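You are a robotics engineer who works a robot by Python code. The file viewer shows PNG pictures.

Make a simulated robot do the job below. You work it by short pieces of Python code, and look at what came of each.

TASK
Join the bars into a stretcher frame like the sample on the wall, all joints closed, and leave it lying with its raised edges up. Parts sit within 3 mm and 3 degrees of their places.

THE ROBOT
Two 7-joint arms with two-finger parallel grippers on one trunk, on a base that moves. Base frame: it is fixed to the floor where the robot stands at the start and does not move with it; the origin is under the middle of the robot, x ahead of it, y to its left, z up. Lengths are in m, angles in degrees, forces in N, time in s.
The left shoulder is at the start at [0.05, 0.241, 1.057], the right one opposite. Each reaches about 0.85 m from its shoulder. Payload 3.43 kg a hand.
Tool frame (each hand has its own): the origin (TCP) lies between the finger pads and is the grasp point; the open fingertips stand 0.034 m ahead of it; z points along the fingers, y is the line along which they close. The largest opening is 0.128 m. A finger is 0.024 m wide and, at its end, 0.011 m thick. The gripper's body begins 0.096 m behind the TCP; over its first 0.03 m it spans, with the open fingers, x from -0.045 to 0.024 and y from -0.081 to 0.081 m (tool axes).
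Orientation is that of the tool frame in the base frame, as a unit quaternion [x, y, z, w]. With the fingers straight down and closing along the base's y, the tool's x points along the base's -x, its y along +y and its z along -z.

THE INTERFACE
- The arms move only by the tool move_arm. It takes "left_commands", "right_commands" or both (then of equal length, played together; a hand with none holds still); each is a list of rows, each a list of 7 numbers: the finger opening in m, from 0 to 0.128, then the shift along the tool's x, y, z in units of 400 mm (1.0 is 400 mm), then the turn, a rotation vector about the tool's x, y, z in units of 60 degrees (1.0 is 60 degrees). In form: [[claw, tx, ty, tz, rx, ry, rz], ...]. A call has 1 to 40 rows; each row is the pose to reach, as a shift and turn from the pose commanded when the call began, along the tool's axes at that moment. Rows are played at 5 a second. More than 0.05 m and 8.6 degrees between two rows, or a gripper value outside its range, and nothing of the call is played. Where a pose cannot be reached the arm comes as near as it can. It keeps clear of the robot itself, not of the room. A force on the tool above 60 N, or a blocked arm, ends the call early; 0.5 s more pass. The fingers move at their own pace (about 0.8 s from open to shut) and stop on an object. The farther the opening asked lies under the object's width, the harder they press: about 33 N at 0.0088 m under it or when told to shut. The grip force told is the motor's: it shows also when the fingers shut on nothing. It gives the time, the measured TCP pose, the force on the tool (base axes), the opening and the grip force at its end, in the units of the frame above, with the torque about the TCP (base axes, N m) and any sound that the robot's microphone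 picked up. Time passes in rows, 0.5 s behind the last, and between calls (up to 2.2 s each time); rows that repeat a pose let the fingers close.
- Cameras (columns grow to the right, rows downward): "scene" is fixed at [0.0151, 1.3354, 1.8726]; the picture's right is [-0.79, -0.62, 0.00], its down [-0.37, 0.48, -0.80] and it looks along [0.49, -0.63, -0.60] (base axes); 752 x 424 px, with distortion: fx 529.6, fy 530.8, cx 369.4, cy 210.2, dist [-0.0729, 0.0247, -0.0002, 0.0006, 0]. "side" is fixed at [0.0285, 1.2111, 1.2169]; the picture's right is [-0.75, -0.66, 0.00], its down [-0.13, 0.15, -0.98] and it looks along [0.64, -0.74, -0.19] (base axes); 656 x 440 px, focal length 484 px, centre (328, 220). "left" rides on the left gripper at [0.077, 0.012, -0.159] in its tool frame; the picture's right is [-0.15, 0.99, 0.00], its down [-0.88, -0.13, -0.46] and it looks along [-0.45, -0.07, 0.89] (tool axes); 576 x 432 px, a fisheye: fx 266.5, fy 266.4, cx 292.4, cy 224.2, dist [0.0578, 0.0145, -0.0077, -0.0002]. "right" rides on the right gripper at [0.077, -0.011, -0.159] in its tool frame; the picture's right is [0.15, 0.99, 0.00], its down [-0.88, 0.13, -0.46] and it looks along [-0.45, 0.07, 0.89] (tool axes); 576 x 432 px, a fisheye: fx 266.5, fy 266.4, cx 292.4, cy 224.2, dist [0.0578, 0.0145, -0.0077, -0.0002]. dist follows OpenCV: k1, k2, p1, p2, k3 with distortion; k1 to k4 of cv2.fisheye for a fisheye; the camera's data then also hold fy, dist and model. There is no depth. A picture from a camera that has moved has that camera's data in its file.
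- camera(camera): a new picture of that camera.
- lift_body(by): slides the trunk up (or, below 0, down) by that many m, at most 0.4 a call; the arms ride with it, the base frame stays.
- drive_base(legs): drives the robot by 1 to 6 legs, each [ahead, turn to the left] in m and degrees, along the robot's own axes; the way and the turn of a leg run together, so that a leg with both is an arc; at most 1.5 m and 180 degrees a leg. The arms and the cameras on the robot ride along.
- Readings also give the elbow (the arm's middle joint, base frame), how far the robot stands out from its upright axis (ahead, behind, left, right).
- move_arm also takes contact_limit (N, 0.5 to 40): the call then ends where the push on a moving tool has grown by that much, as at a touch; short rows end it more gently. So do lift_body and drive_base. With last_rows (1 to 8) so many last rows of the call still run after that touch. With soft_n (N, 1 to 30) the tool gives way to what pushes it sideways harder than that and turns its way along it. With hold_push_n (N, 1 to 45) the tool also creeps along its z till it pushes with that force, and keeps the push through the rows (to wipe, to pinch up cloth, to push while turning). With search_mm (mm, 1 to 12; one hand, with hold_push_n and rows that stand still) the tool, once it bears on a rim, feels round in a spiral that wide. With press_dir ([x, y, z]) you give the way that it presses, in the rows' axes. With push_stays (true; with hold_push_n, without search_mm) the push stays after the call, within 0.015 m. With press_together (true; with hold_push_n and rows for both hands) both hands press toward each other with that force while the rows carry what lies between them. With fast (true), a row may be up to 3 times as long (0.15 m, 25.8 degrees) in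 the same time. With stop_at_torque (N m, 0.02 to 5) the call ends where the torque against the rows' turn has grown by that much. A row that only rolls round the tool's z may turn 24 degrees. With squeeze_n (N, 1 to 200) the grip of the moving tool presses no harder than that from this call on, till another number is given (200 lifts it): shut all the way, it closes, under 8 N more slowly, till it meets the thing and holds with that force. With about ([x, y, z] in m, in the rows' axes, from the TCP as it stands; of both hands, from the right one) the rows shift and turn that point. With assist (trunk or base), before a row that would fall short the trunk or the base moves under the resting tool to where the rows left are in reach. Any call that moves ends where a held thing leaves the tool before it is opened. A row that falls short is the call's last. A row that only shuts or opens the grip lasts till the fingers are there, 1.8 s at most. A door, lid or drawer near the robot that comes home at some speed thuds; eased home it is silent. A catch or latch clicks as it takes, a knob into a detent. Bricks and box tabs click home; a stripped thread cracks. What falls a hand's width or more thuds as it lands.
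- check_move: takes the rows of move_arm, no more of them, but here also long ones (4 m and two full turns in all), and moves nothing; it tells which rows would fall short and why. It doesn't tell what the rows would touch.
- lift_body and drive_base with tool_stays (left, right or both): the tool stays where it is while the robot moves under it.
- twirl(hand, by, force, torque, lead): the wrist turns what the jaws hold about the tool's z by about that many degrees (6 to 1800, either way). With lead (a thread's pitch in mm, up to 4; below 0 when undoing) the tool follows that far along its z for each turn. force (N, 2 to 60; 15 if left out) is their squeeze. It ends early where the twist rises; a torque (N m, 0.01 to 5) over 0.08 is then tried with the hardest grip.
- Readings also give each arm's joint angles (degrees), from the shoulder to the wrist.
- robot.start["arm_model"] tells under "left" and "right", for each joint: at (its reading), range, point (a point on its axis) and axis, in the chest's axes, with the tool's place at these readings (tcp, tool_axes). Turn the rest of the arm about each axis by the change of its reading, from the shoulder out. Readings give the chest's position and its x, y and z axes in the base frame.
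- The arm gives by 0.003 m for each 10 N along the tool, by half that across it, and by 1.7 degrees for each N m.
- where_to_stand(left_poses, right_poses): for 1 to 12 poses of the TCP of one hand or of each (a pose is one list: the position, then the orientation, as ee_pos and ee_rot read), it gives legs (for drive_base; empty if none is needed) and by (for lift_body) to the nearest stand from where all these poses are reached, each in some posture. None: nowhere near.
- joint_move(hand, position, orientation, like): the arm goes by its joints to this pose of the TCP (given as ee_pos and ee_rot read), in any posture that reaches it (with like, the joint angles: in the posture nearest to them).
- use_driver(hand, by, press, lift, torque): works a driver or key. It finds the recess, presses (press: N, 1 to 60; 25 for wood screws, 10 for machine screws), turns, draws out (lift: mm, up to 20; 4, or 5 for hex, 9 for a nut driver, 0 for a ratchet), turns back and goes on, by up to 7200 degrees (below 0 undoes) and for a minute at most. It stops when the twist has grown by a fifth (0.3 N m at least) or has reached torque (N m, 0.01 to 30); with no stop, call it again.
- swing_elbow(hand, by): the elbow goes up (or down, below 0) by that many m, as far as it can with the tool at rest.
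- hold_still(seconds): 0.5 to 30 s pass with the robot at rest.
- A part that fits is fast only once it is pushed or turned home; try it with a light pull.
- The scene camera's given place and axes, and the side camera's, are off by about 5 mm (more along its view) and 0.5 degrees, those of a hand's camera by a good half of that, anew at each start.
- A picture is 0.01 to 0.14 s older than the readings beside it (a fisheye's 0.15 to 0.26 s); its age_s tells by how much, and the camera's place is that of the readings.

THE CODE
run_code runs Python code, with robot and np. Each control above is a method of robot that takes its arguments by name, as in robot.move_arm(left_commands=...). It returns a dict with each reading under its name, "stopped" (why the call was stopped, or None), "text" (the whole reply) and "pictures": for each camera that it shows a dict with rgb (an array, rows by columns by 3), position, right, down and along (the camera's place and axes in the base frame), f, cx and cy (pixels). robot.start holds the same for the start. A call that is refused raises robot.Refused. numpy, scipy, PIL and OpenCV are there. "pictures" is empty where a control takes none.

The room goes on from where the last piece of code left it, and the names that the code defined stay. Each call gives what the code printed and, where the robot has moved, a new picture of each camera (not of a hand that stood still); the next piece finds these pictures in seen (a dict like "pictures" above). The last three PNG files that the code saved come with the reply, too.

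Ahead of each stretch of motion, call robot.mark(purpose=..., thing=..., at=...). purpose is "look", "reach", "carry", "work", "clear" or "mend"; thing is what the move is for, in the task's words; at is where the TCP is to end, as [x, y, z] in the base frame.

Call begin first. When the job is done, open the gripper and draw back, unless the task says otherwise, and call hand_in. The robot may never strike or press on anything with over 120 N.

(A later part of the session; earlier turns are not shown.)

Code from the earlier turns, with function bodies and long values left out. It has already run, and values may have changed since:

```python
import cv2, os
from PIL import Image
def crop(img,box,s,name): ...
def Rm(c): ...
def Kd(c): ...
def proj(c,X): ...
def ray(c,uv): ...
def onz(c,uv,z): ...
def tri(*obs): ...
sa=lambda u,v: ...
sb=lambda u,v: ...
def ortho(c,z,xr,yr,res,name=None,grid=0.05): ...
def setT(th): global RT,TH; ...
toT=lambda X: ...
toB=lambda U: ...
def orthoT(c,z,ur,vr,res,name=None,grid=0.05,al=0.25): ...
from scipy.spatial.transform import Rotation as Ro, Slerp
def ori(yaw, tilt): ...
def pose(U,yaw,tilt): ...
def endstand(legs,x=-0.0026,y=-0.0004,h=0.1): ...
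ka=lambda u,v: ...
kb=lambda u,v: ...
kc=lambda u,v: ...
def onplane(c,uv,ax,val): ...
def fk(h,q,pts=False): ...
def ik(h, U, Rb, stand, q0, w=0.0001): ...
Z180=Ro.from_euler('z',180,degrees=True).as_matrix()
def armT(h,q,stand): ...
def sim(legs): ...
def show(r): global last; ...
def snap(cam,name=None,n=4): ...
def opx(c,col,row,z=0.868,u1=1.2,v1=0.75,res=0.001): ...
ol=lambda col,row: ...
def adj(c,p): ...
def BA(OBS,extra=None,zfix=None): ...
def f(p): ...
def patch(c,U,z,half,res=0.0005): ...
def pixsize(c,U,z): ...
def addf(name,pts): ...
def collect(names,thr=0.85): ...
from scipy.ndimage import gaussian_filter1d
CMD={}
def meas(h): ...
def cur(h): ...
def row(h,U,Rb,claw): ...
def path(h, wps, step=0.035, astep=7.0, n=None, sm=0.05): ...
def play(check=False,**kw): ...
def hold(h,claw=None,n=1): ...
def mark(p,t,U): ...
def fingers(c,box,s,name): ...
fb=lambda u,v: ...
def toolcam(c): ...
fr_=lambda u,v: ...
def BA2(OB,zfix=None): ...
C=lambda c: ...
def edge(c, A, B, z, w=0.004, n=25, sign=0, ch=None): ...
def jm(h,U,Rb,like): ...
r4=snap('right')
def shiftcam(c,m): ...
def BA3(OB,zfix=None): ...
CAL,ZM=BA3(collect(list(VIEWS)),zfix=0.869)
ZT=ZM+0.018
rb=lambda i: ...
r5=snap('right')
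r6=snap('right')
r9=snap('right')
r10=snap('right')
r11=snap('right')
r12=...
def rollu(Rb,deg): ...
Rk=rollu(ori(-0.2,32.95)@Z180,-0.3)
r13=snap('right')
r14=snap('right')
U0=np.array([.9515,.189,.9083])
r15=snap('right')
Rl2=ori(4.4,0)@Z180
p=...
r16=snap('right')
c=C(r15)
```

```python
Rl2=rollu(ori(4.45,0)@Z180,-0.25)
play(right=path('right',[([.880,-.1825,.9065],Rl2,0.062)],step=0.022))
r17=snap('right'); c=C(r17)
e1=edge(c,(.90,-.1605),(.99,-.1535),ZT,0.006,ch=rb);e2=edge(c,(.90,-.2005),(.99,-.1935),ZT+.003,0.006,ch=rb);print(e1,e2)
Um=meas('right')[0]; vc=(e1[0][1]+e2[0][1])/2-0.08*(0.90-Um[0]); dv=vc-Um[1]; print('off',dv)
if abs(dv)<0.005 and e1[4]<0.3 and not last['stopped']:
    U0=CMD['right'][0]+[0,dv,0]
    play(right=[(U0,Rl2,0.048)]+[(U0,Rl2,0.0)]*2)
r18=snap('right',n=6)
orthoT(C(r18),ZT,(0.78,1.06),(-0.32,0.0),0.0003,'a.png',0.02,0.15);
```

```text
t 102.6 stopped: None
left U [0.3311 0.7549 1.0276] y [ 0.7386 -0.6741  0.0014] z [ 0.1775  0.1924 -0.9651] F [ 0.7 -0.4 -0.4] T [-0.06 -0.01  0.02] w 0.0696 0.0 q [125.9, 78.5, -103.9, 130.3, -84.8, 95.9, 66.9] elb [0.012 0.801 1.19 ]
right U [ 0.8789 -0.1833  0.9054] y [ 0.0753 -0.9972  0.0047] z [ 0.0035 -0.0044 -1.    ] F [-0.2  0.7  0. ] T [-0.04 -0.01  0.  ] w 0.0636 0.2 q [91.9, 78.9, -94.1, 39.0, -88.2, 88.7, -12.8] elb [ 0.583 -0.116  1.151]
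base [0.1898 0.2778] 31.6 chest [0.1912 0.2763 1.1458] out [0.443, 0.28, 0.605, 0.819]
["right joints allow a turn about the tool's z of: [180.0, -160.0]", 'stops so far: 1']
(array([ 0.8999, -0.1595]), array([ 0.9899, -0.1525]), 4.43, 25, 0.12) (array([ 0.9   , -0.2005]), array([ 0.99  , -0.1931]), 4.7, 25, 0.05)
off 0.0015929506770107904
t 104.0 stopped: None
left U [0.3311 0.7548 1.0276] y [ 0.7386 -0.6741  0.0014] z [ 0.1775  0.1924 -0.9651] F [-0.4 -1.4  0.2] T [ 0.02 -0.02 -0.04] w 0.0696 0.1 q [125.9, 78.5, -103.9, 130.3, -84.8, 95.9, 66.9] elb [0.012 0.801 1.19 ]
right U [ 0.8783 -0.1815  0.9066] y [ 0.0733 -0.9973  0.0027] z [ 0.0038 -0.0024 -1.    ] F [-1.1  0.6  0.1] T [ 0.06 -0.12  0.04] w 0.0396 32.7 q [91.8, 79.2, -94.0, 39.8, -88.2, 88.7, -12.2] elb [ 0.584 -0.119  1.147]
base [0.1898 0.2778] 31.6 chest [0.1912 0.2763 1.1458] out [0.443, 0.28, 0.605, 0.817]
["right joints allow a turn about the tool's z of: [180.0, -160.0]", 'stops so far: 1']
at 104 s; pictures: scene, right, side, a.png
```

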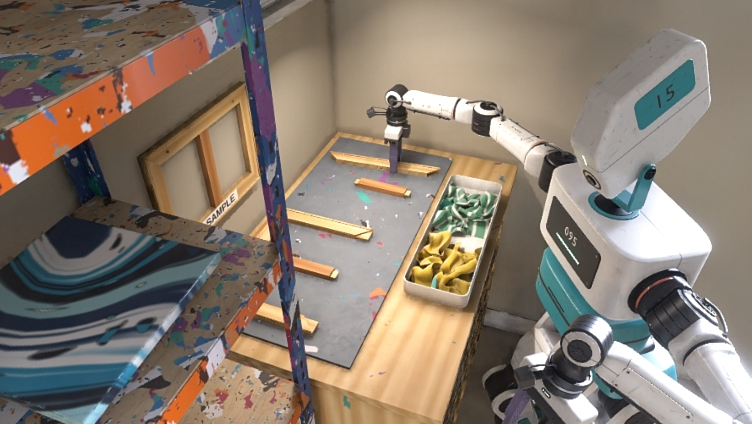

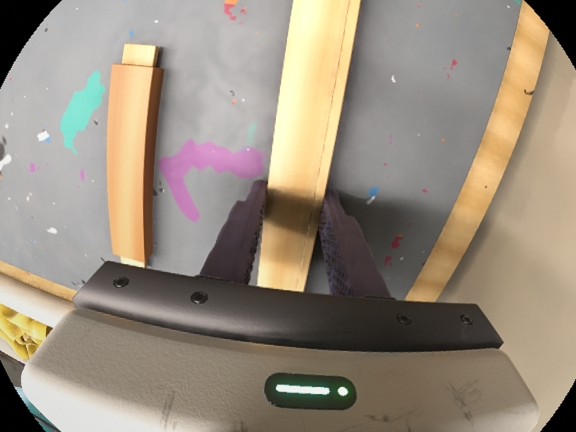

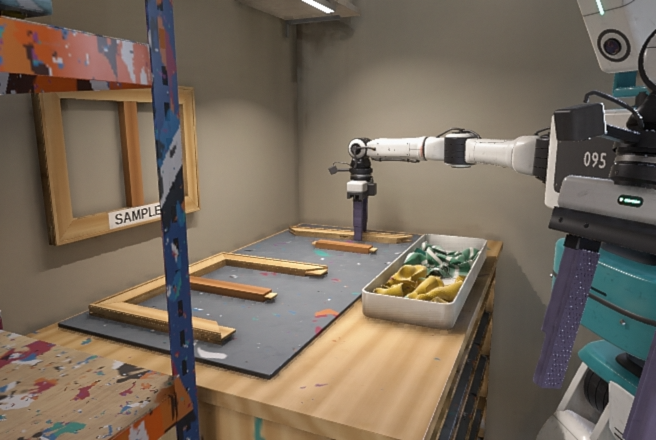

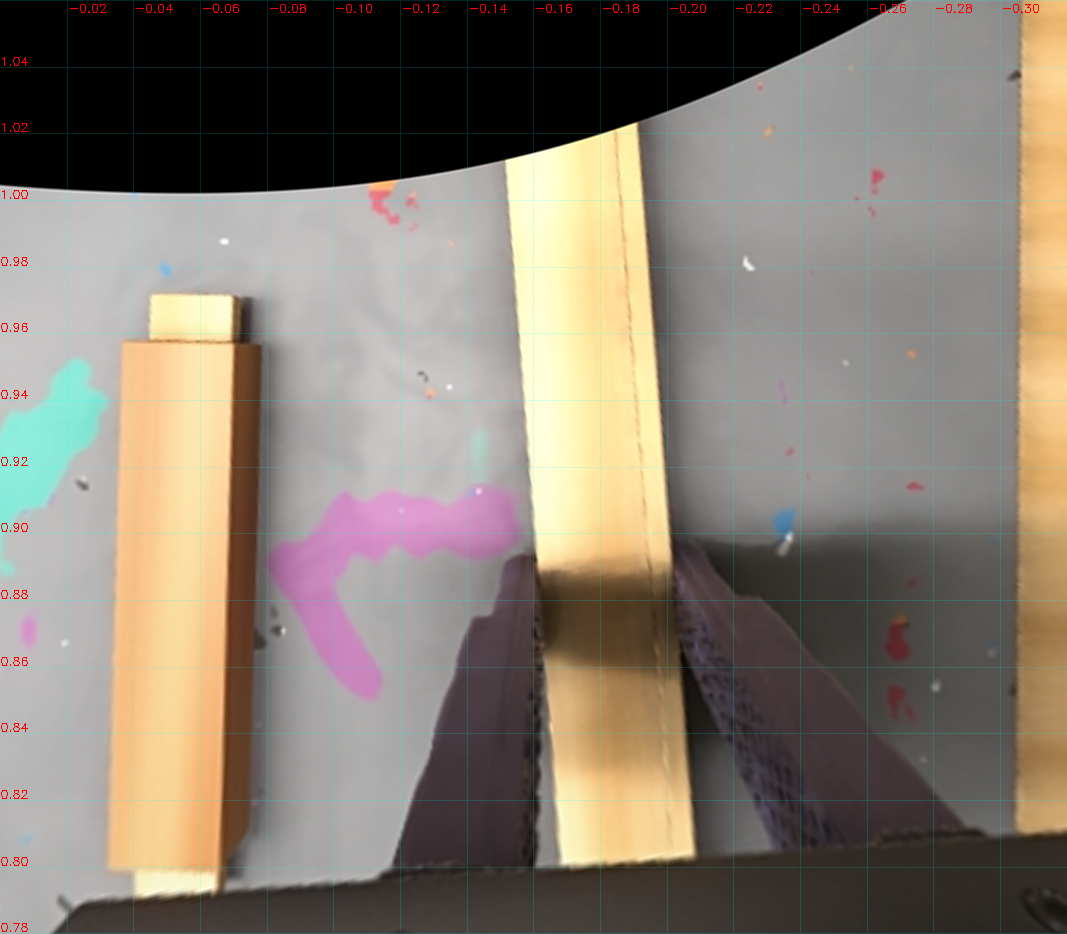

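```python
def match(cref,c,U,half,z=None,sg=0.6):
    z=ZM if z is None else z
    ref=patch(cref,U,z,half,0.00025); p=patch(c,U,z,half+0.008,0.00025)
    if ref is None or p is None: return None
    m=cv2.matchTemplate(p,cv2.GaussianBlur(ref,(0,0),sg),cv2.TM_CCOEFF_NORMED); i,j=np.unravel_index(m.argmax(),m.shape)
    return np.array([-(i-32)*.00025,-(j-32)*.00025]),round(float(m[i,j]),2)
def moved(c,d): c=dict(c); c['position']=c['position']-toB([d[0],d[1],0]); return c
cg=C(r18); A,B=edge(cg,(.90,-.1595),(.99,-.1525),ZT,0.004,ch=rb)[:2]; ax=np.array([np.cos(np.radians(4.55)),np.sin(np.radians(4.55))])
rows=[]
for nm,v in [('r4',r4),('r5',r5),('r6',r6),('r12',r12),('r13',r13),('r14',r14),('r15',r15)]:
    c=C(v); m=match(cg,c,[.898,-.124,ZM],0.017,sg=2.5)
    if m is None: print(nm,None); continue
    c=moved(c,m[0])
    s_=np.arange(-0.01,0.06,0.0001); z_=np.arange(0.02,-0.002,-0.0001); SS,ZZ=np.meshgrid(s_,z_)
    Q=np.c_[A[0]+SS.ravel()*ax[0],A[1]+SS.ravel()*ax[1],ZM+ZZ.ravel()]; uv=proj(c,toB(Q)).astype(np.float32)
    im=cv2.remap(c['rgb'],uv[:,0].reshape(SS.shape),uv[:,1].reshape(SS.shape),cv2.INTER_CUBIC); rows.append(im)
    pr=gaussian_filter1d(im[70:140,:,0].astype(float).mean(0),8,order=1)
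    a=s_[50+pr[50:330].argmin()]; b=s_[360+pr[360:640].argmax()]
    print(nm,m,round(a,4),round(b,4),'centre',round((a+b)/2,4),'w',round(b-a,4))
Image.fromarray(np.vstack(rows)).save('a.png')
for nm,v in [('r9',r9),('r10',r10),('r11',r11),('r4',r4),('r6',r6)]:
    c=C(v); ms=[match(cg,c,U,h) for U,h in [([.983,-.229,ZM],0.005),([.943,-.125,ZM],0.009),([1.027,-.236,ZM],0.004),([.99,-.057,ZM],0.004)]]
    ei=edge(c,(.99,-.1525),(1.07,-.146),ZT,0.006,ch=(rb if nm in('r9','r10','r11') else None)); em=edge(c,(1.086,-.149),(1.11,-.169),ZT,0.006,ch=rb)
    d1=ei[1]-ei[0]; d2=em[1]-em[0]; t=np.linalg.solve(np.c_[d1,-d2],em[0]-ei[0]); K_=ei[0]+d1*t[0]
    print(nm,ms,K_,em[2:], [round(float((K_-m[0]-A)@ax-0.16),4) for m in ms if m and m[1]>0.7])
```

```text
r4 (array([ 0.0005, -0.008 ]), 0.57) 0.016 0.0505 centre 0.0332 w 0.0345
r5 (array([ 0.008, -0.008]), 0.36) 0.0108 0.041 centre 0.0259 w 0.0302
r6 (array([ 0.008, -0.008]), 0.33) 0.0005 0.0283 centre 0.0144 w 0.0278
r12 (array([0.001 , 0.0005]), 0.68) 0.0088 0.0356 centre 0.0222 w 0.0268
r13 (array([0.004 , 0.0005]), 0.67) 0.0089 0.0356 centre 0.0222 w 0.0267
r14 (array([0.   , 0.001]), 0.67) 0.0089 0.0357 centre 0.0223 w 0.0268
r15 (array([0.    , 0.0013]), 0.67) 0.009 0.0358 centre 0.0224 w 0.0268
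r9 [(array([ 0.001 , -0.0057]), 0.96), (array([ 0.0015, -0.006 ]), 0.94), (array([ 0.001 , -0.0057]), 0.92), (array([ 0.0015, -0.0067]), 0.95)] [ 1.0808 -0.1506] (-40.71, 23, 0.18) [0.0205, 0.02, 0.0205, 0.02]
r10 [(array([0.0008, 0.0025]), 0.92), (array([0.0003, 0.0018]), 0.96), (array([0.0005, 0.0025]), 0.96), (array([0.    , 0.0015]), 0.97)] [ 1.0813 -0.1438] (-40.72, 21, 0.19) [0.0211, 0.0217, 0.0213, 0.0219]
r11 [(array([0.001, 0.001]), 0.98), (array([0.0005, 0.0013]), 0.96), (array([0.0013, 0.001 ]), 0.96), (array([0.0008, 0.0018]), 0.98)] [ 1.0833 -0.1443] (-41.43, 23, 0.23) [0.0229, 0.0233, 0.0226, 0.023]
r4 [(array([ 0.0008, -0.0008]), 0.81), (array([0.0008, 0.0003]), 0.7), (array([ 0.0008, -0.0005]), 0.61), (array([0.0003, 0.0003]), 0.93)] [ 1.0842 -0.146 ] (-40.45, 25, 0.47) [0.024, 0.0244]
r6 [(array([0.0023, 0.0067]), 0.37), (array([ 0.001 , -0.0013]), 0.83), (array([ 0.0015, -0.001 ]), 0.66), (array([ 0.001 , -0.0003]), 0.97)] [ 1.0844 -0.1462] (-40.92, 24, 0.3) [0.024, 0.0239]
at 104 s; pictures: a.png
```

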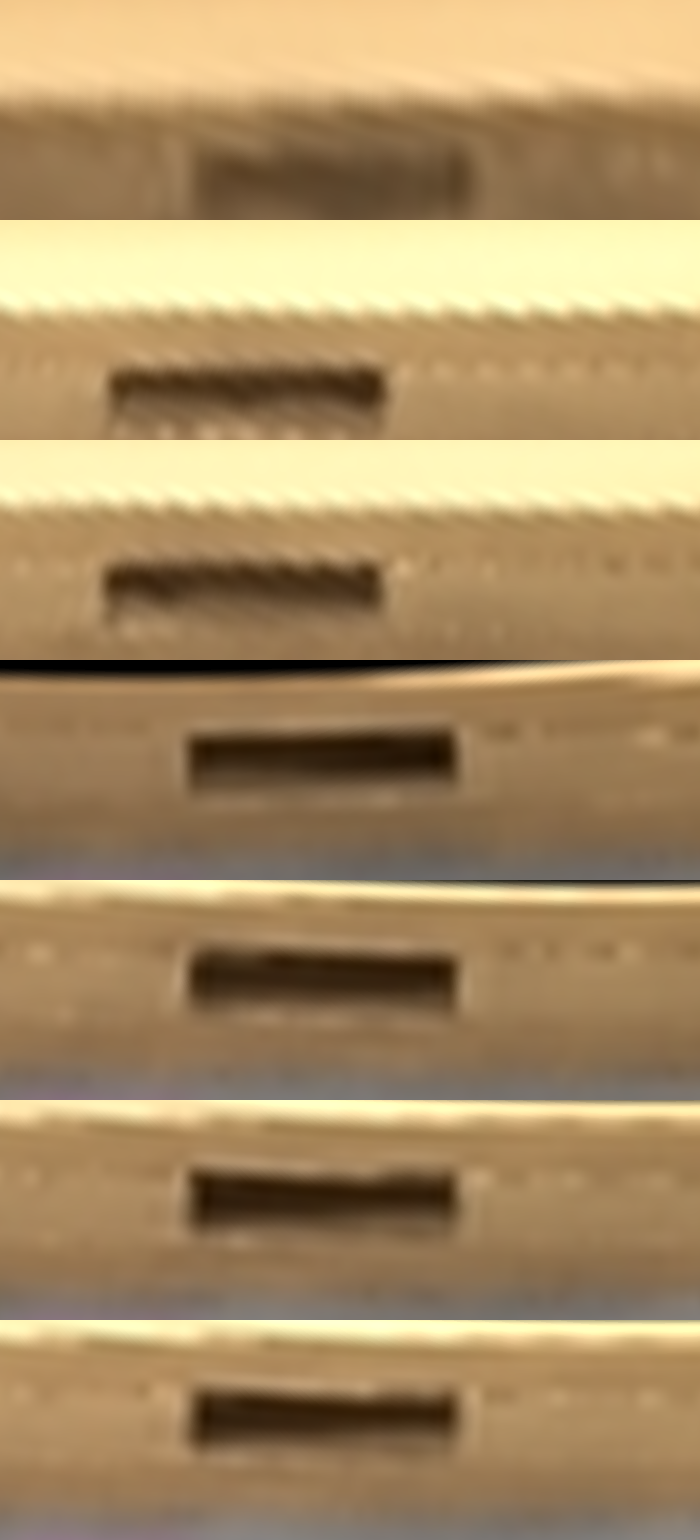

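```python
MC=[Rm(cg)@(toB([*(A+ax*s),ZM+0.012])-cg['position']) for s in (0.0089,0.0357)]
Rm2=ori(-90.5,0)@Z180
mark('carry','second long bar',[.848,.416,.9065])
p=path('right',[([.875,-.175,.945],Rl2,None),([.84,.12,.96],ori(-50,0)@Z180,None),([.79,.40,.94],Rm2,None),([.799,.416,.9072],Rm2,None)],step=0.033,astep=7,sm=0.02)
play(True,right=p)
play(right=p)
r19=snap('right',n=6); c=C(r19)
def mort(c): return [toT(Rm(c).T@m+c['position']) for m in MC]
print(mort(c))
im=orthoT(c,ZM+0.012,(0.76,0.96),(0.27,0.50),0.0002,None,0.01,0.15)
for m in mort(c): cv2.line(im,(int((0.5-m[1])/.0002),int((0.96-m[0])/.0002)),(int((0.5-m[1])/.0002),int((0.96-m[0]-0.03)/.0002)),(255,0,0),1)
Image.fromarray(im).save('a.png')
orthoT(c,ZT,(0.74,1.16),(0.15,0.6),0.0004,'b.png',0.02,0.15)
s=snap('scene',n=6); orthoT(C(s),ZT,(0.72,1.0),(0.12,0.62),0.0004,'c.png',0.02,0.15);
```

```text
22 every row is in reach
t 108.9 stopped: None
left U [0.3311 0.7548 1.0277] y [ 0.7386 -0.6741  0.0014] z [ 0.1775  0.1924 -0.9651] F [ 0.4 -0.1 -0.8] T [-0.03  0.02  0.02] w 0.0696 0.2 q [125.9, 78.4, -103.8, 130.3, -84.7, 96.0, 66.9] elb [0.012 0.801 1.19 ]
right U [0.7982 0.4155 0.9095] y [-1.      0.0057 -0.0028] z [ 0.0029  0.0096 -0.9999] F [ 0.1 -0.2 -1.1] T [0.1  0.02 0.01] w 0.0396 33.3 q [91.4, 26.6, -92.9, 63.2, -87.8, 88.1, 158.3] elb [0.667 0.146 1.152]
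base [0.1898 0.2778] 31.6 chest [0.1915 0.2767 1.1448] out [0.658, 0.28, 0.605, 0.426]
["right joints allow a turn about the tool's z of: [10.0, -330.0]", 'stops so far: 1']
[array([0.8196, 0.3842, 0.884 ]), array([0.8196, 0.3574, 0.8837])]
at 109 s; pictures: scene, right, side, a.png, b.png, c.png
```

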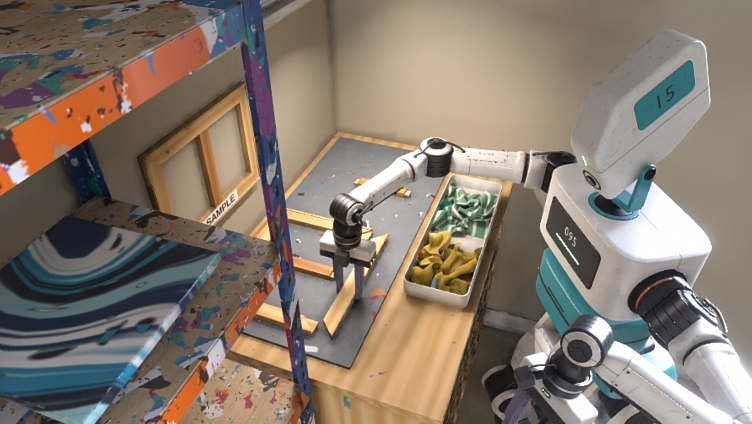

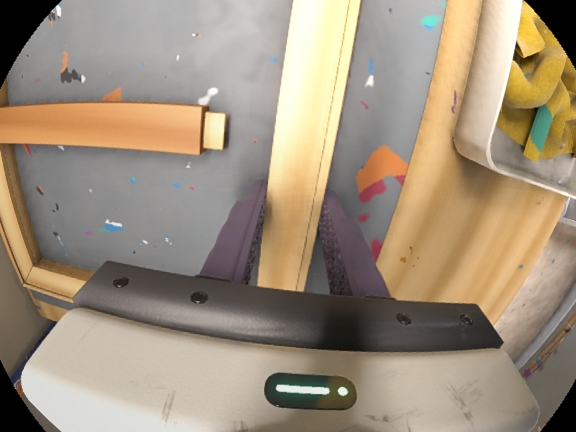

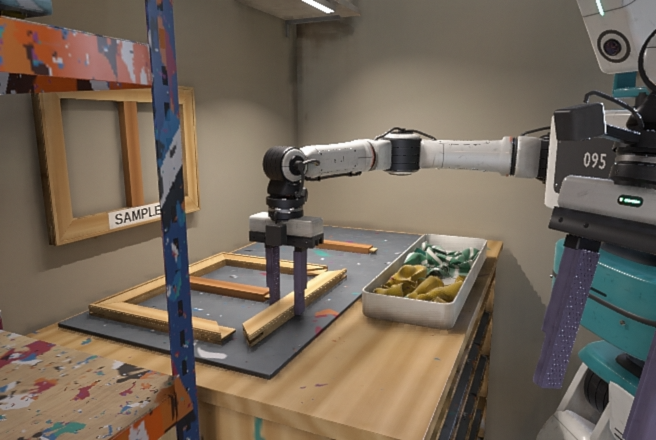

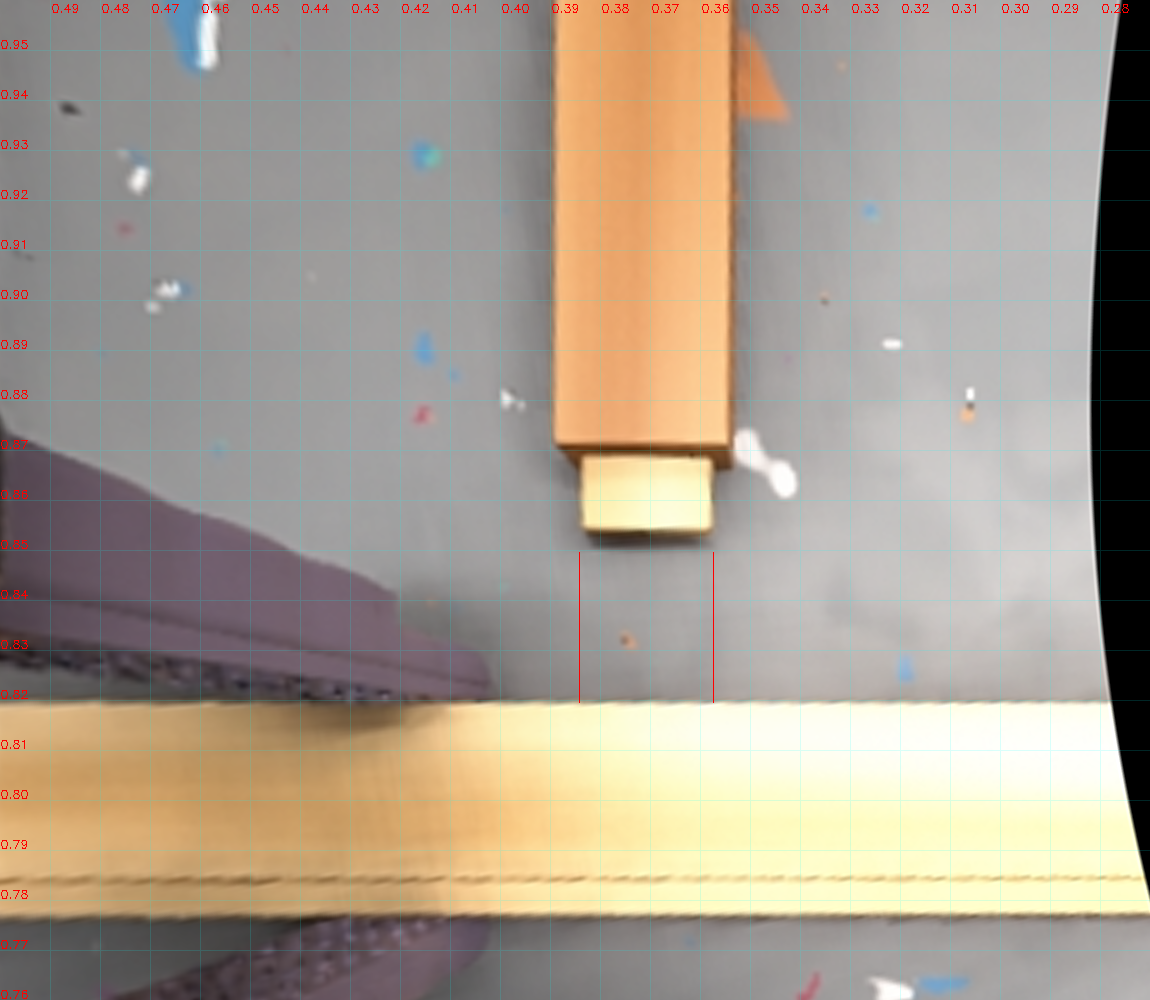

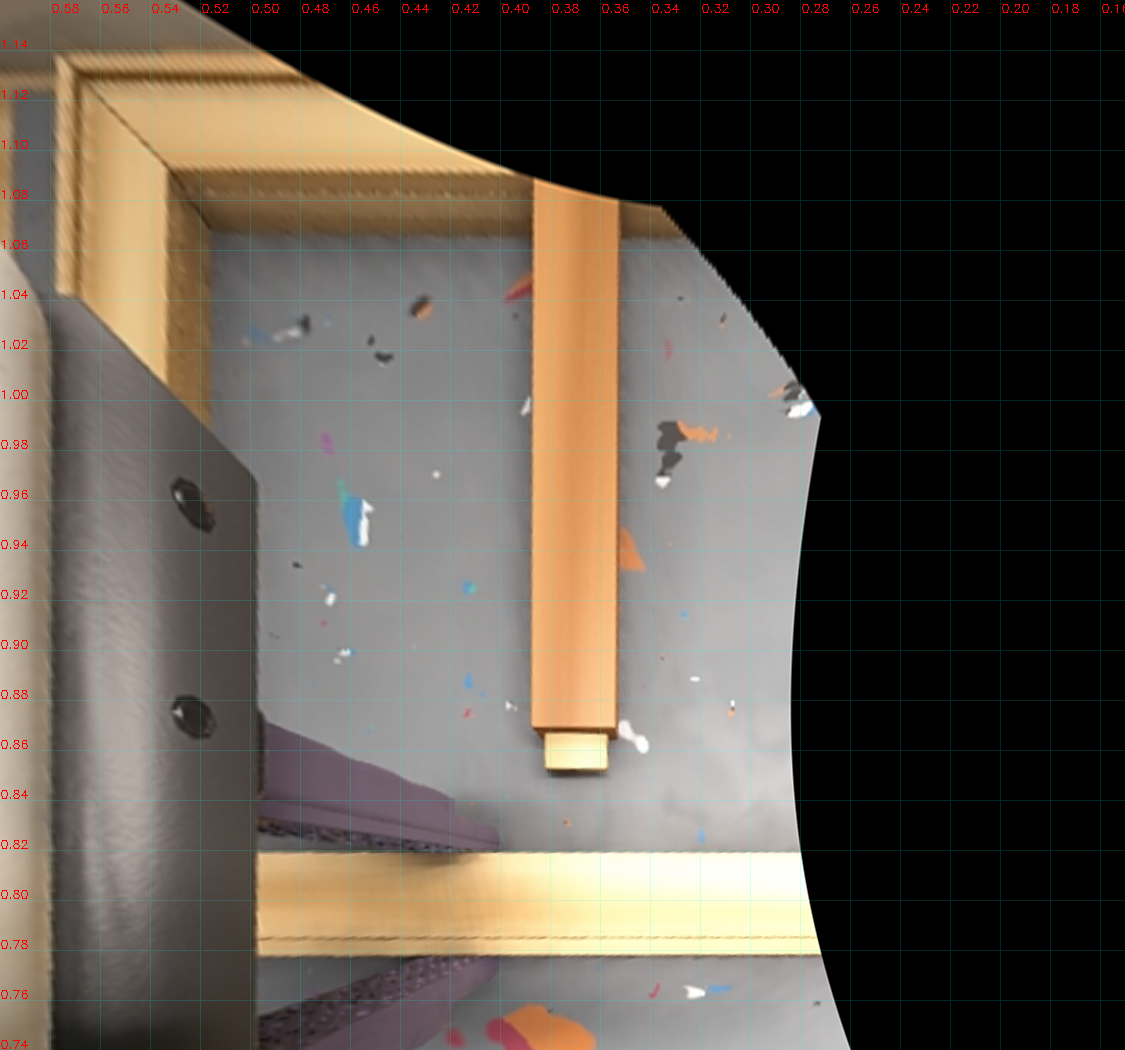

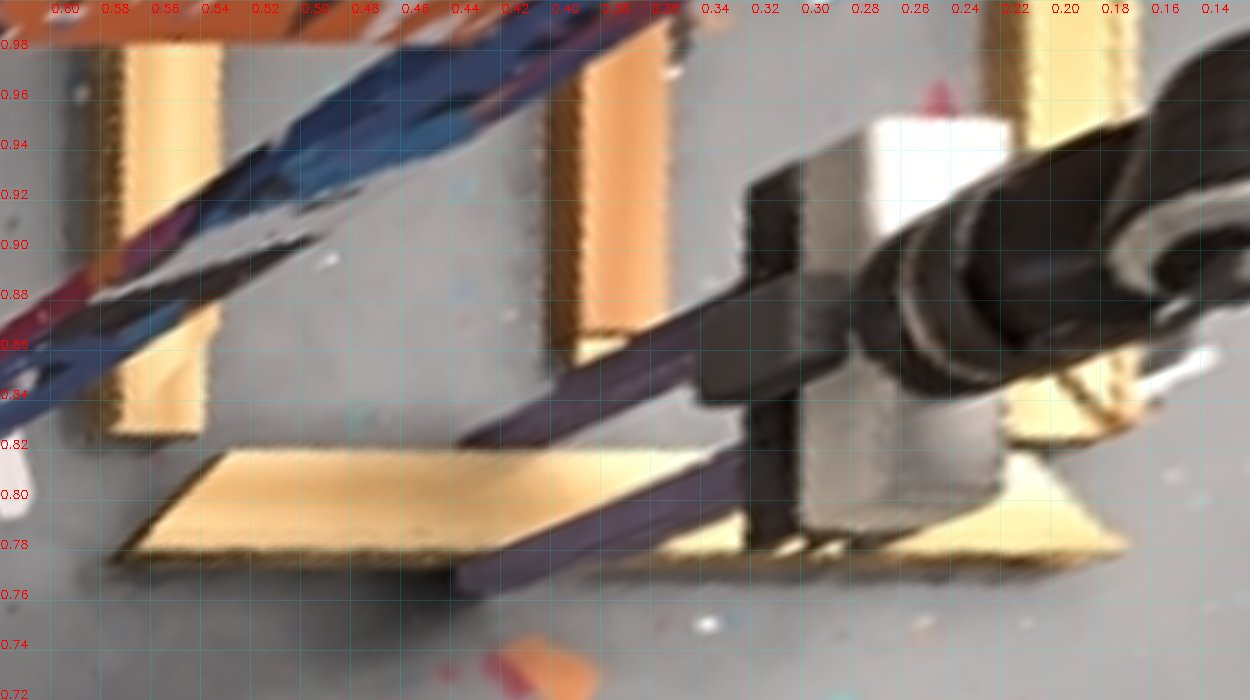

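```python
Rm2=ori(-90.7,0.55)@Z180
p=[(np.array([u,.4163,z]),Rm2,0) for u,z in [(.8005,.9058),(.802,.9046),(.803,.9042),(.803,.9042),(.803,.9042)]]
play(right=p,contact_limit=8)
def lookL2(nm='a.png'):
    v=snap('right',n=6); c=C(v); m=mort(c)
    t1=edge(c,(.857,.3835),(.866,.3835),ZM+.012,0.003,n=9); t2=edge(c,(.857,.358),(.866,.358),ZM+.012,0.003,n=9)
    print('mortise',m,'tenon',t1[:2],t2[:2],'dv',((t1[0]+t1[1]+t2[0]+t2[1])[1]/4-(m[0][1]+m[1][1])/2).round(4))
    u=m[0][0]; print('L2',edge(c,(u,.29),(u,.40),ZT,0.003),'L1',edge(c,(1.09,.41),(1.09,.525),ZT,0.004),'B',edge(c,(.88,.387),(1.06,.386),ZT,0.003,ch=rb))
    im=orthoT(c,ZM+0.012,(0.76,0.96),(0.27,0.50),0.0002,None,0.01,0.15)
    for q in m: cv2.line(im,(int((0.5-q[1])/.0002),int((0.96-q[0])/.0002)),(int((0.5-q[1])/.0002),int((0.96-q[0]-0.03)/.0002)),(255,0,0),1)
    Image.fromarray(im).save(nm); return v
r20=lookL2()
d=snap('side',n=6); crop(d['rgb'],(190,250,370,360),7,'b.png')
```

```text
t 110.0 stopped: None
left U [0.3312 0.7549 1.0276] y [ 0.7386 -0.6741  0.0014] z [ 0.1775  0.1924 -0.9651] F [-0.2  0.4 -0.2] T [0.02 0.   0.  ] w 0.0696 0.0 q [125.9, 78.5, -103.8, 130.3, -84.7, 96.0, 66.9] elb [0.012 0.801 1.19 ]
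right U [0.8022 0.4156 0.9056] y [-0.9999  0.0101 -0.0024] z [ 0.0024 -0.0032 -1.    ] F [0.2 0.  1.3] T [0.13 0.   0.  ] w 0.0396 32.7 q [91.2, 25.5, -93.1, 61.1, -87.9, 88.4, 157.6] elb [0.665 0.147 1.148]
base [0.1898 0.2778] 31.6 chest [0.1915 0.2767 1.1448] out [0.662, 0.28, 0.605, 0.42]
["right joints allow a turn about the tool's z of: [10.0, -330.0]", 'stops so far: 1']
mortise [array([0.8224, 0.3838, 0.8815]), array([0.8223, 0.357 , 0.8816])] tenon (array([0.857 , 0.3832]), array([0.866 , 0.3831])) (array([0.857 , 0.3574]), array([0.866 , 0.3573])) dv -0.0001
L2 (array([0.8213, 0.29  ]), array([0.822, 0.4  ]), 89.65, 25, 0.11) L1 (array([1.0886, 0.41  ]), array([1.0895, 0.525 ]), 89.56, 23, 0.34) B (array([0.88  , 0.3873]), array([1.06 , 0.386]), -0.42, 25, 0.06)
at 110 s; pictures: scene, right, side, a.png, b.png
```

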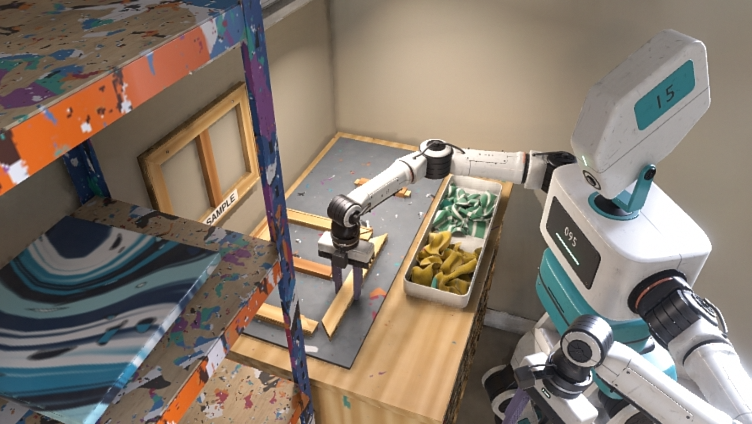

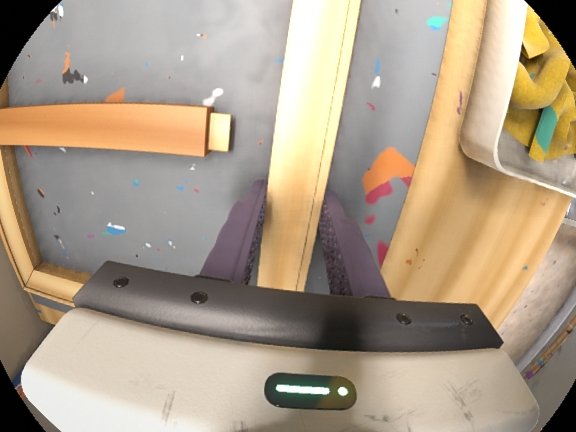

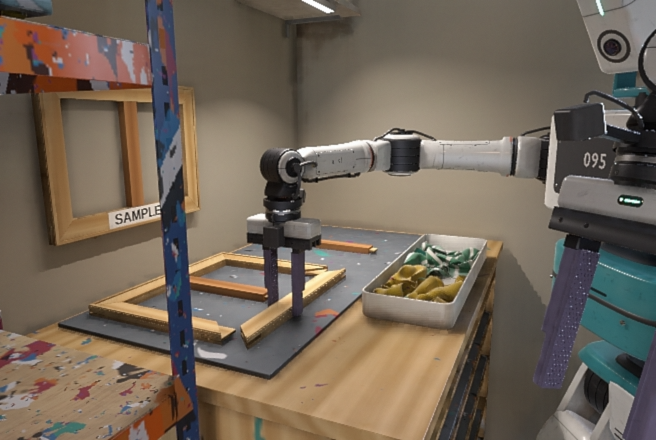

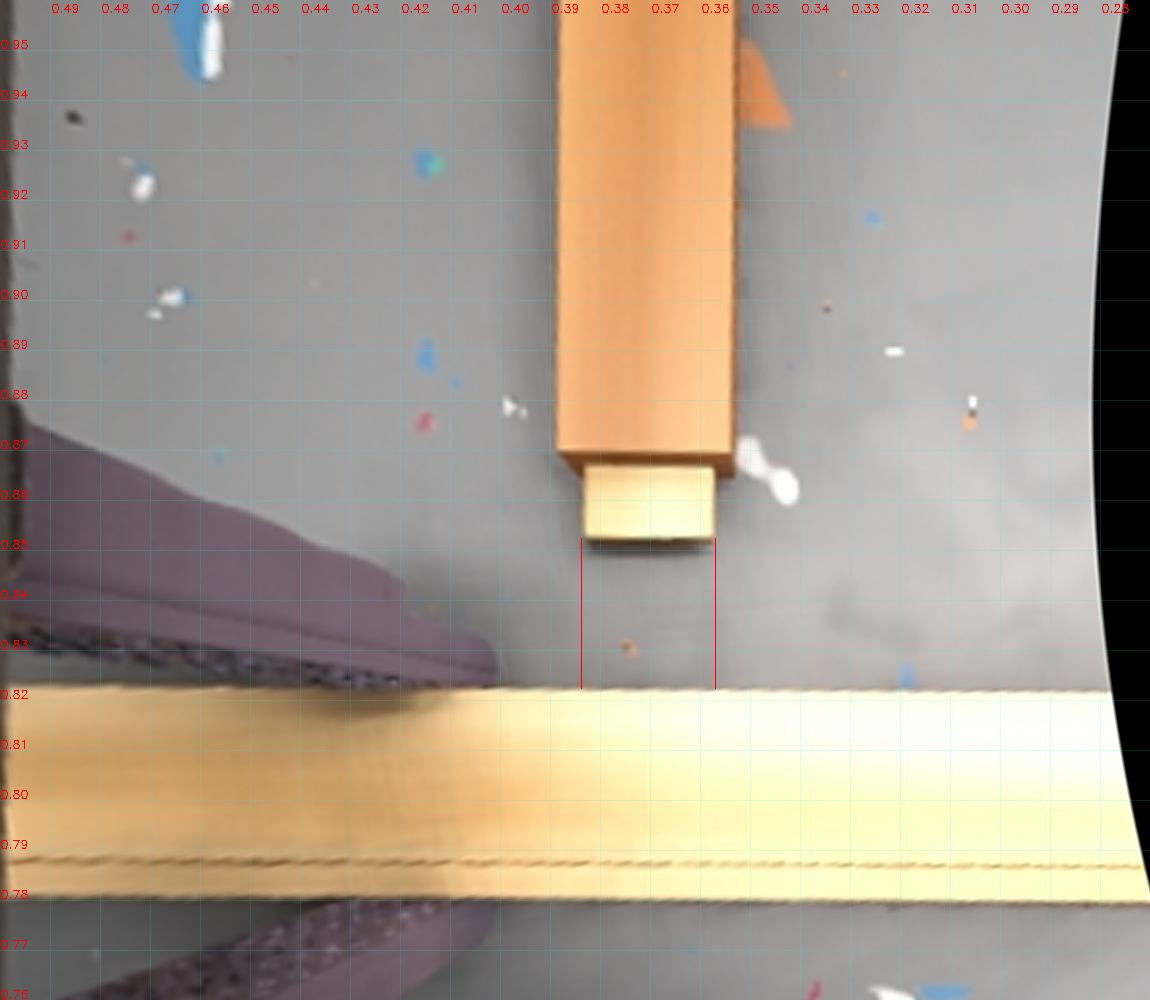

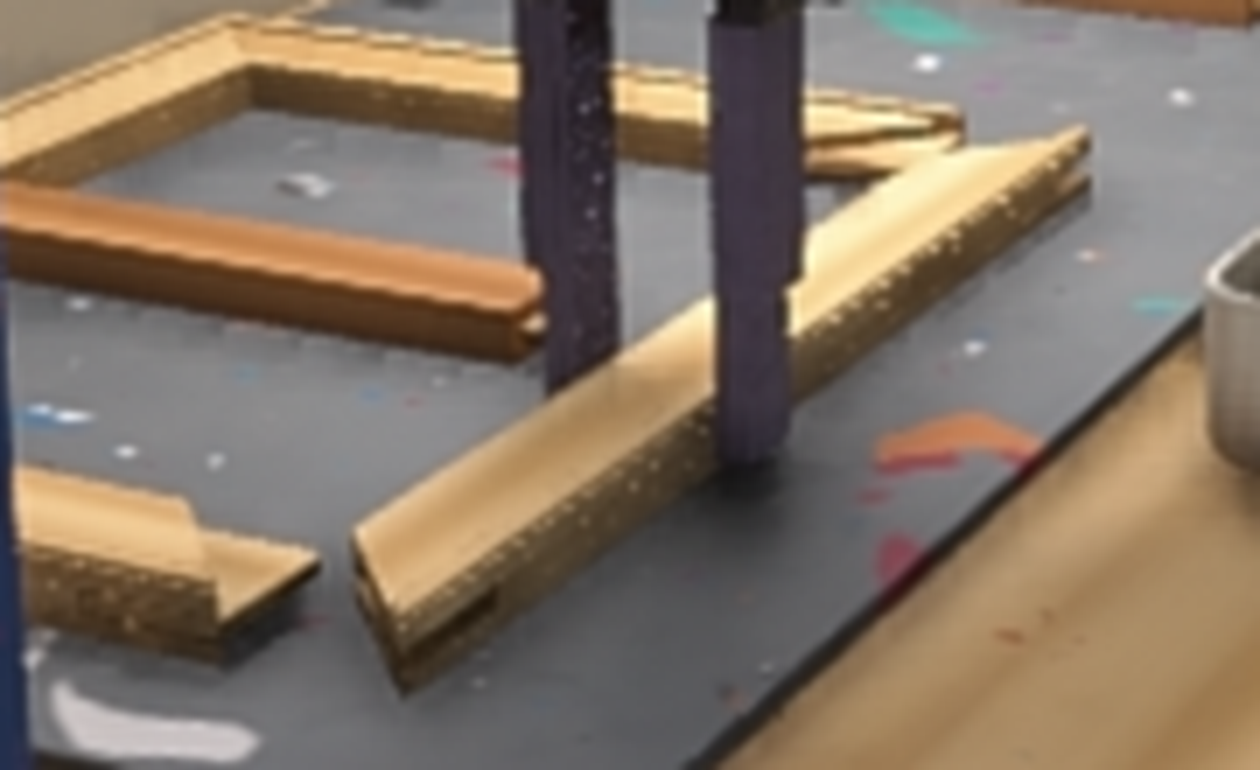

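```python
mark('work','second long bar',[.849,.416,.9042])
p=[(np.array([u,.4162-0.006*(u-.803),.9042]),Rm2,0) for u in [.8055,.808,.8105,.8135,.817,.821,.825,.828,.830]]
play(right=p,contact_limit=4.5)
r21=lookL2()
d=snap('side',n=6); crop(d['rgb'],(190,250,370,360),7,'b.png')
s=snap('scene',n=6); orthoT(C(s),ZT,(0.72,1.0),(0.12,0.62),0.0004,'c.png',0.02,0.15);
```

```text
t 112.2 stopped: None
left U [0.3311 0.7549 1.0276] y [ 0.7386 -0.6741  0.0014] z [ 0.1775  0.1924 -0.9651] F [-0.6 -0.5 -0.3] T [-0.01 -0.01 -0.02] w 0.0696 0.0 q [125.9, 78.5, -103.8, 130.3, -84.7, 96.0, 66.9] elb [0.012 0.801 1.19 ]
right U [0.83   0.4173 0.9058] y [-0.9999  0.0101 -0.0008] z [ 0.0007 -0.0044 -1.    ] F [-0.4 -0.6 -0.8] T [0.07 0.05 0.08] w 0.0396 32.5 q [90.9, 22.1, -93.0, 51.0, -87.8, 88.7, 150.8] elb [0.666 0.165 1.146]
base [0.1898 0.2778] 31.6 chest [0.1914 0.2767 1.1448] out [0.685, 0.28, 0.605, 0.401]
["right joints allow a turn about the tool's z of: [20.0, -320.0]", 'stops so far: 1']
mortise [array([0.8502, 0.3837, 0.8813]), array([0.8502, 0.3569, 0.8813])] tenon (array([0.857 , 0.3829]), array([0.866, 0.383])) (array([0.857 , 0.3572]), array([0.866 , 0.3571])) dv -0.0003
L2 (array([0.8492, 0.29  ]), array([0.8498, 0.4   ]), 89.69, 25, 0.1) L1 (array([1.0914, 0.41  ]), array([1.0919, 0.525 ]), 89.74, 23, 0.22) B (array([0.88  , 0.3872]), array([1.06  , 0.3863]), -0.28, 25, 0.09)
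at 112 s; pictures: scene, right, side, a.png, b.png, c.png
```

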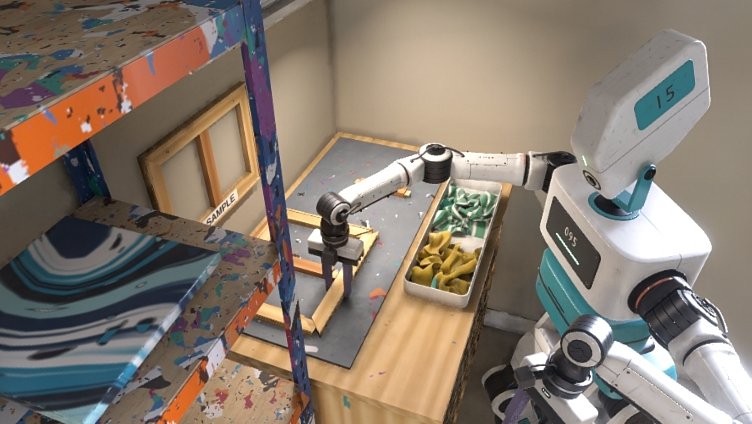

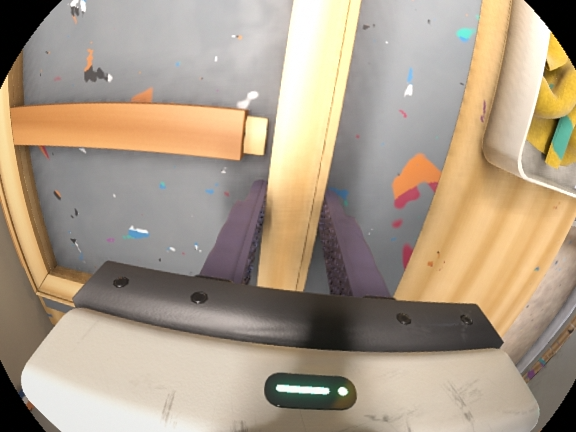

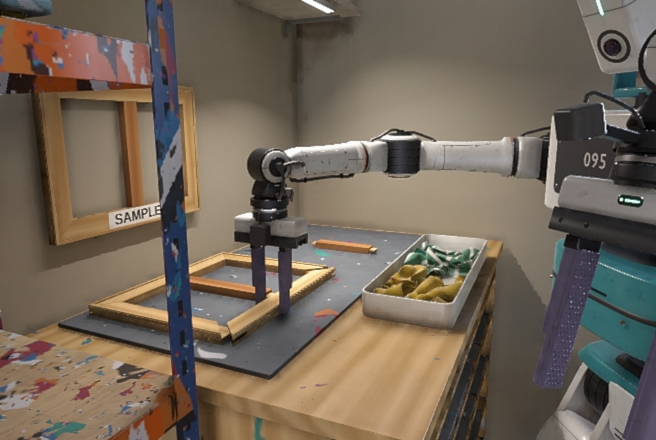

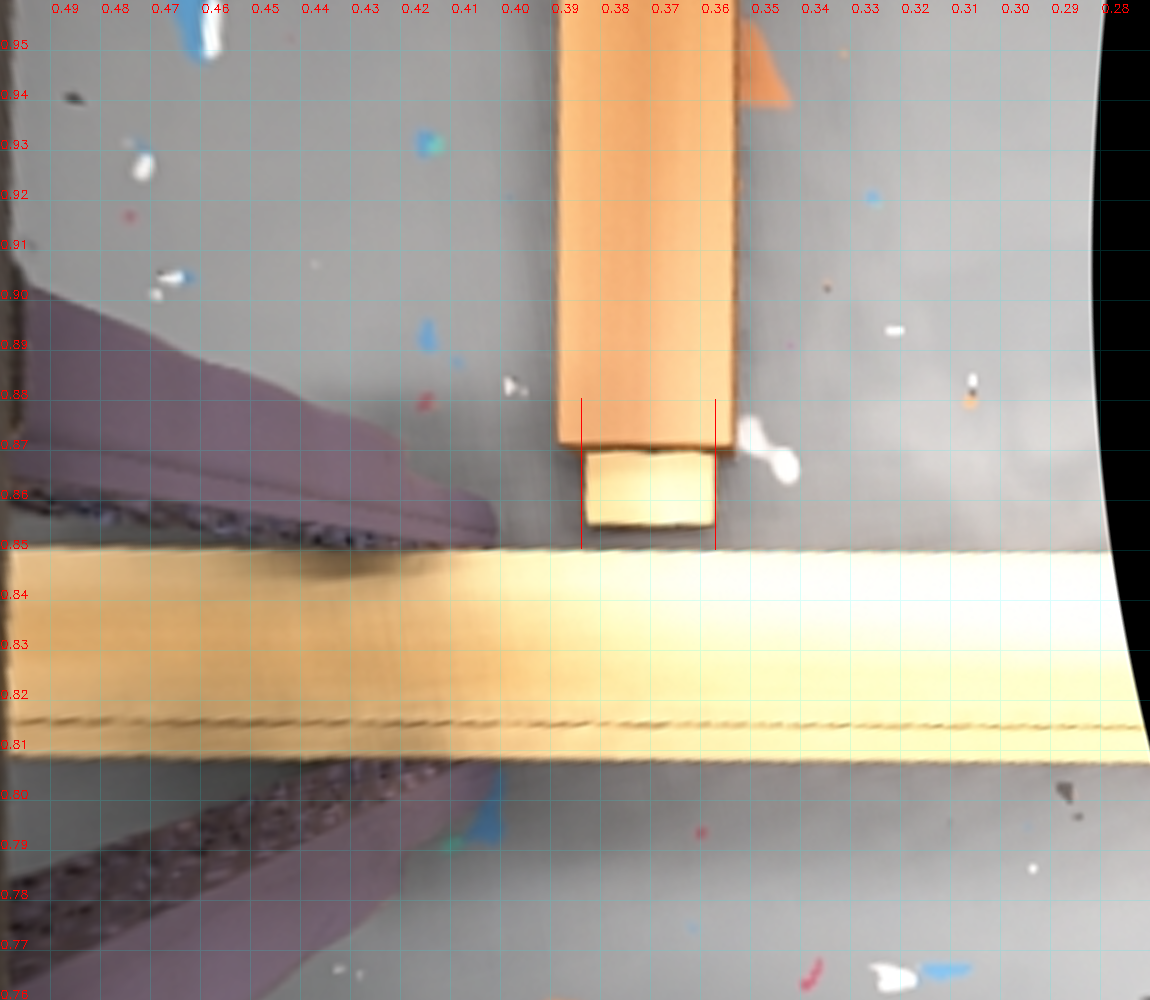

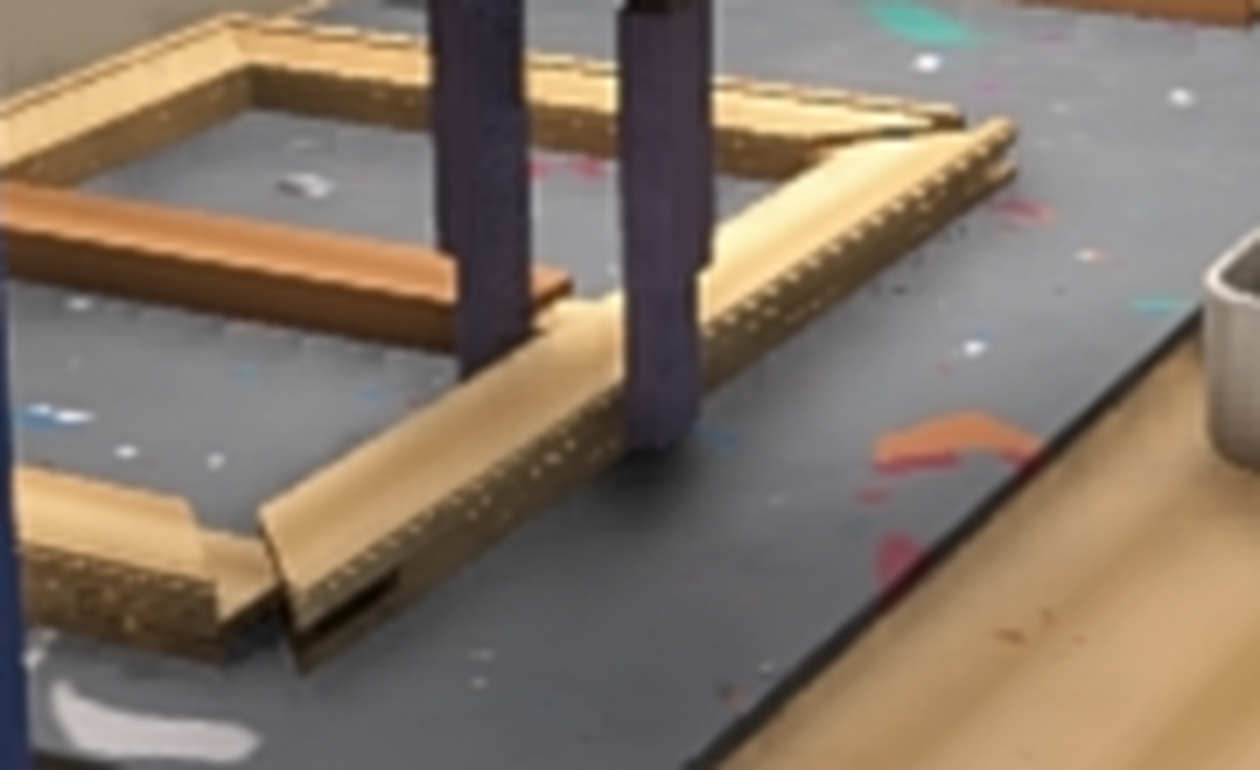

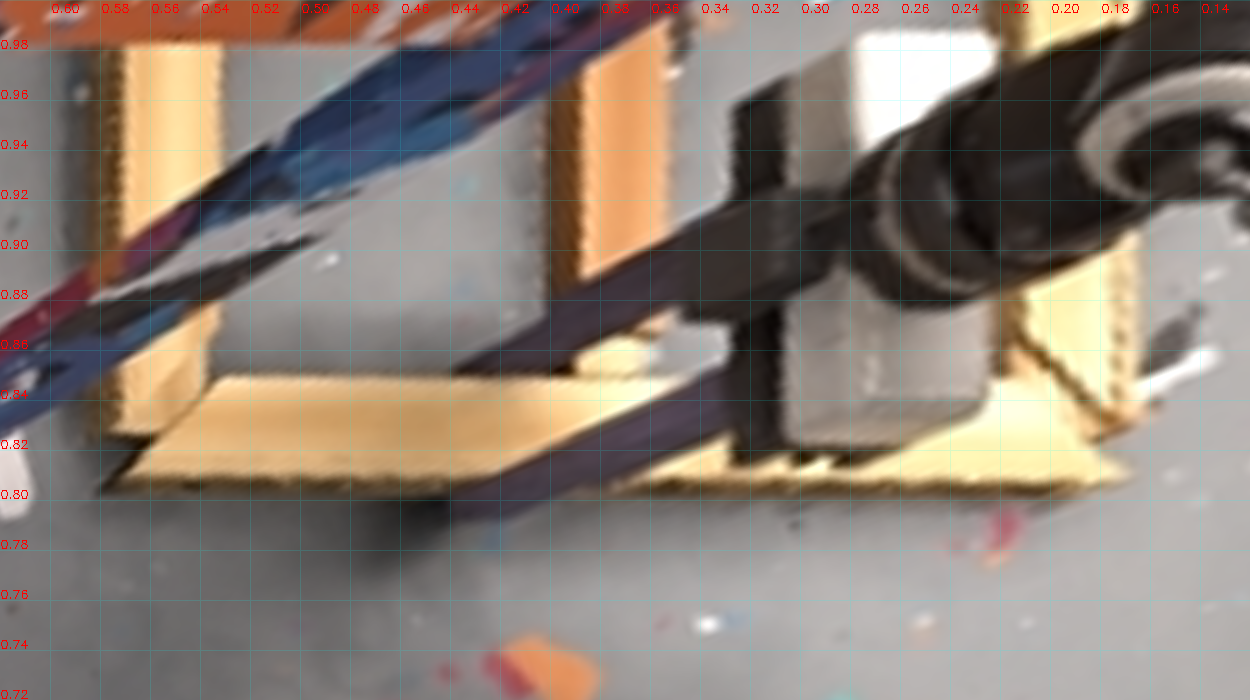

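```python
p=[(np.array([u,.4157-0.006*(u-.83),.9040]),Rm2,0) for u in [.832,.834,.836,.8385,.842,.8455,.848,.850,.8515,.8525,.8525,.8525]]
play(right=p,contact_limit=6.5)
r22=snap('right',n=6); c=C(r22)
orthoT(c,ZT,(0.78,1.16),(0.2,0.6),0.00035,'a.png',0.02,0.15)
print('L2',edge(c,(.87,.29),(.87,.345),ZT,0.004),edge(c,(.83,.29),(.83,.49),ZT+.003,0.004),'L1',edge(c,(1.09,.40),(1.09,.525),ZT,0.004))
d=snap('side',n=6); crop(d['rgb'],(190,250,370,360),7,'b.png')
s=snap('scene',n=6); orthoT(C(s),ZT,(0.72,1.0),(0.12,0.62),0.0004,'c.png',0.02,0.15);
```

```text
t 115.1 stopped: stopped in row 12 (right hand): the force on the tool changed by as much as was asked; the commanded pose now lies on the row's line, as far along as the tool got
left U [0.3311 0.7549 1.0276] y [ 0.7386 -0.6741  0.0014] z [ 0.1775  0.1924 -0.9651] F [-0.3  0.4  0.6] T [ 0.03 -0.01  0.01] w 0.0696 0.0 q [126.0, 78.5, -103.8, 130.2, -84.7, 96.0, 66.9] elb [0.012 0.801 1.19 ]
right U [0.8484 0.4157 0.9055] y [-0.9999  0.0129  0.0004] z [-0.0004 -0.0028 -1.    ] F [-1.6  0.1  0.2] T [ 0.04  0.04 -0.05] w 0.0396 32.8 q [90.7, 18.8, -92.9, 42.0, -87.8, 88.9, 145.4] elb [0.657 0.182 1.145]
base [0.19   0.2779] 31.6 chest [0.1914 0.2767 1.1448] out [0.701, 0.28, 0.605, 0.382]
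["right joints allow a turn about the tool's z of: [20.0, -310.0]", 'stops so far: 1', "stopped in row 12 (right hand): the force on the tool changed by as much as was asked; the commanded pose now lies on the row's line, as far along as the tool got"]
L2 (array([0.8668, 0.29  ]), array([0.8672, 0.345 ]), 89.58, 23, 0.13) (array([0.827, 0.29 ]), array([0.8289, 0.49  ]), 89.45, 24, 0.11) L1 (array([1.0874, 0.4   ]), array([1.0885, 0.525 ]), 89.51, 24, 0.18)
at 115 s; pictures: scene, right, side, a.png, b.png, c.png
```

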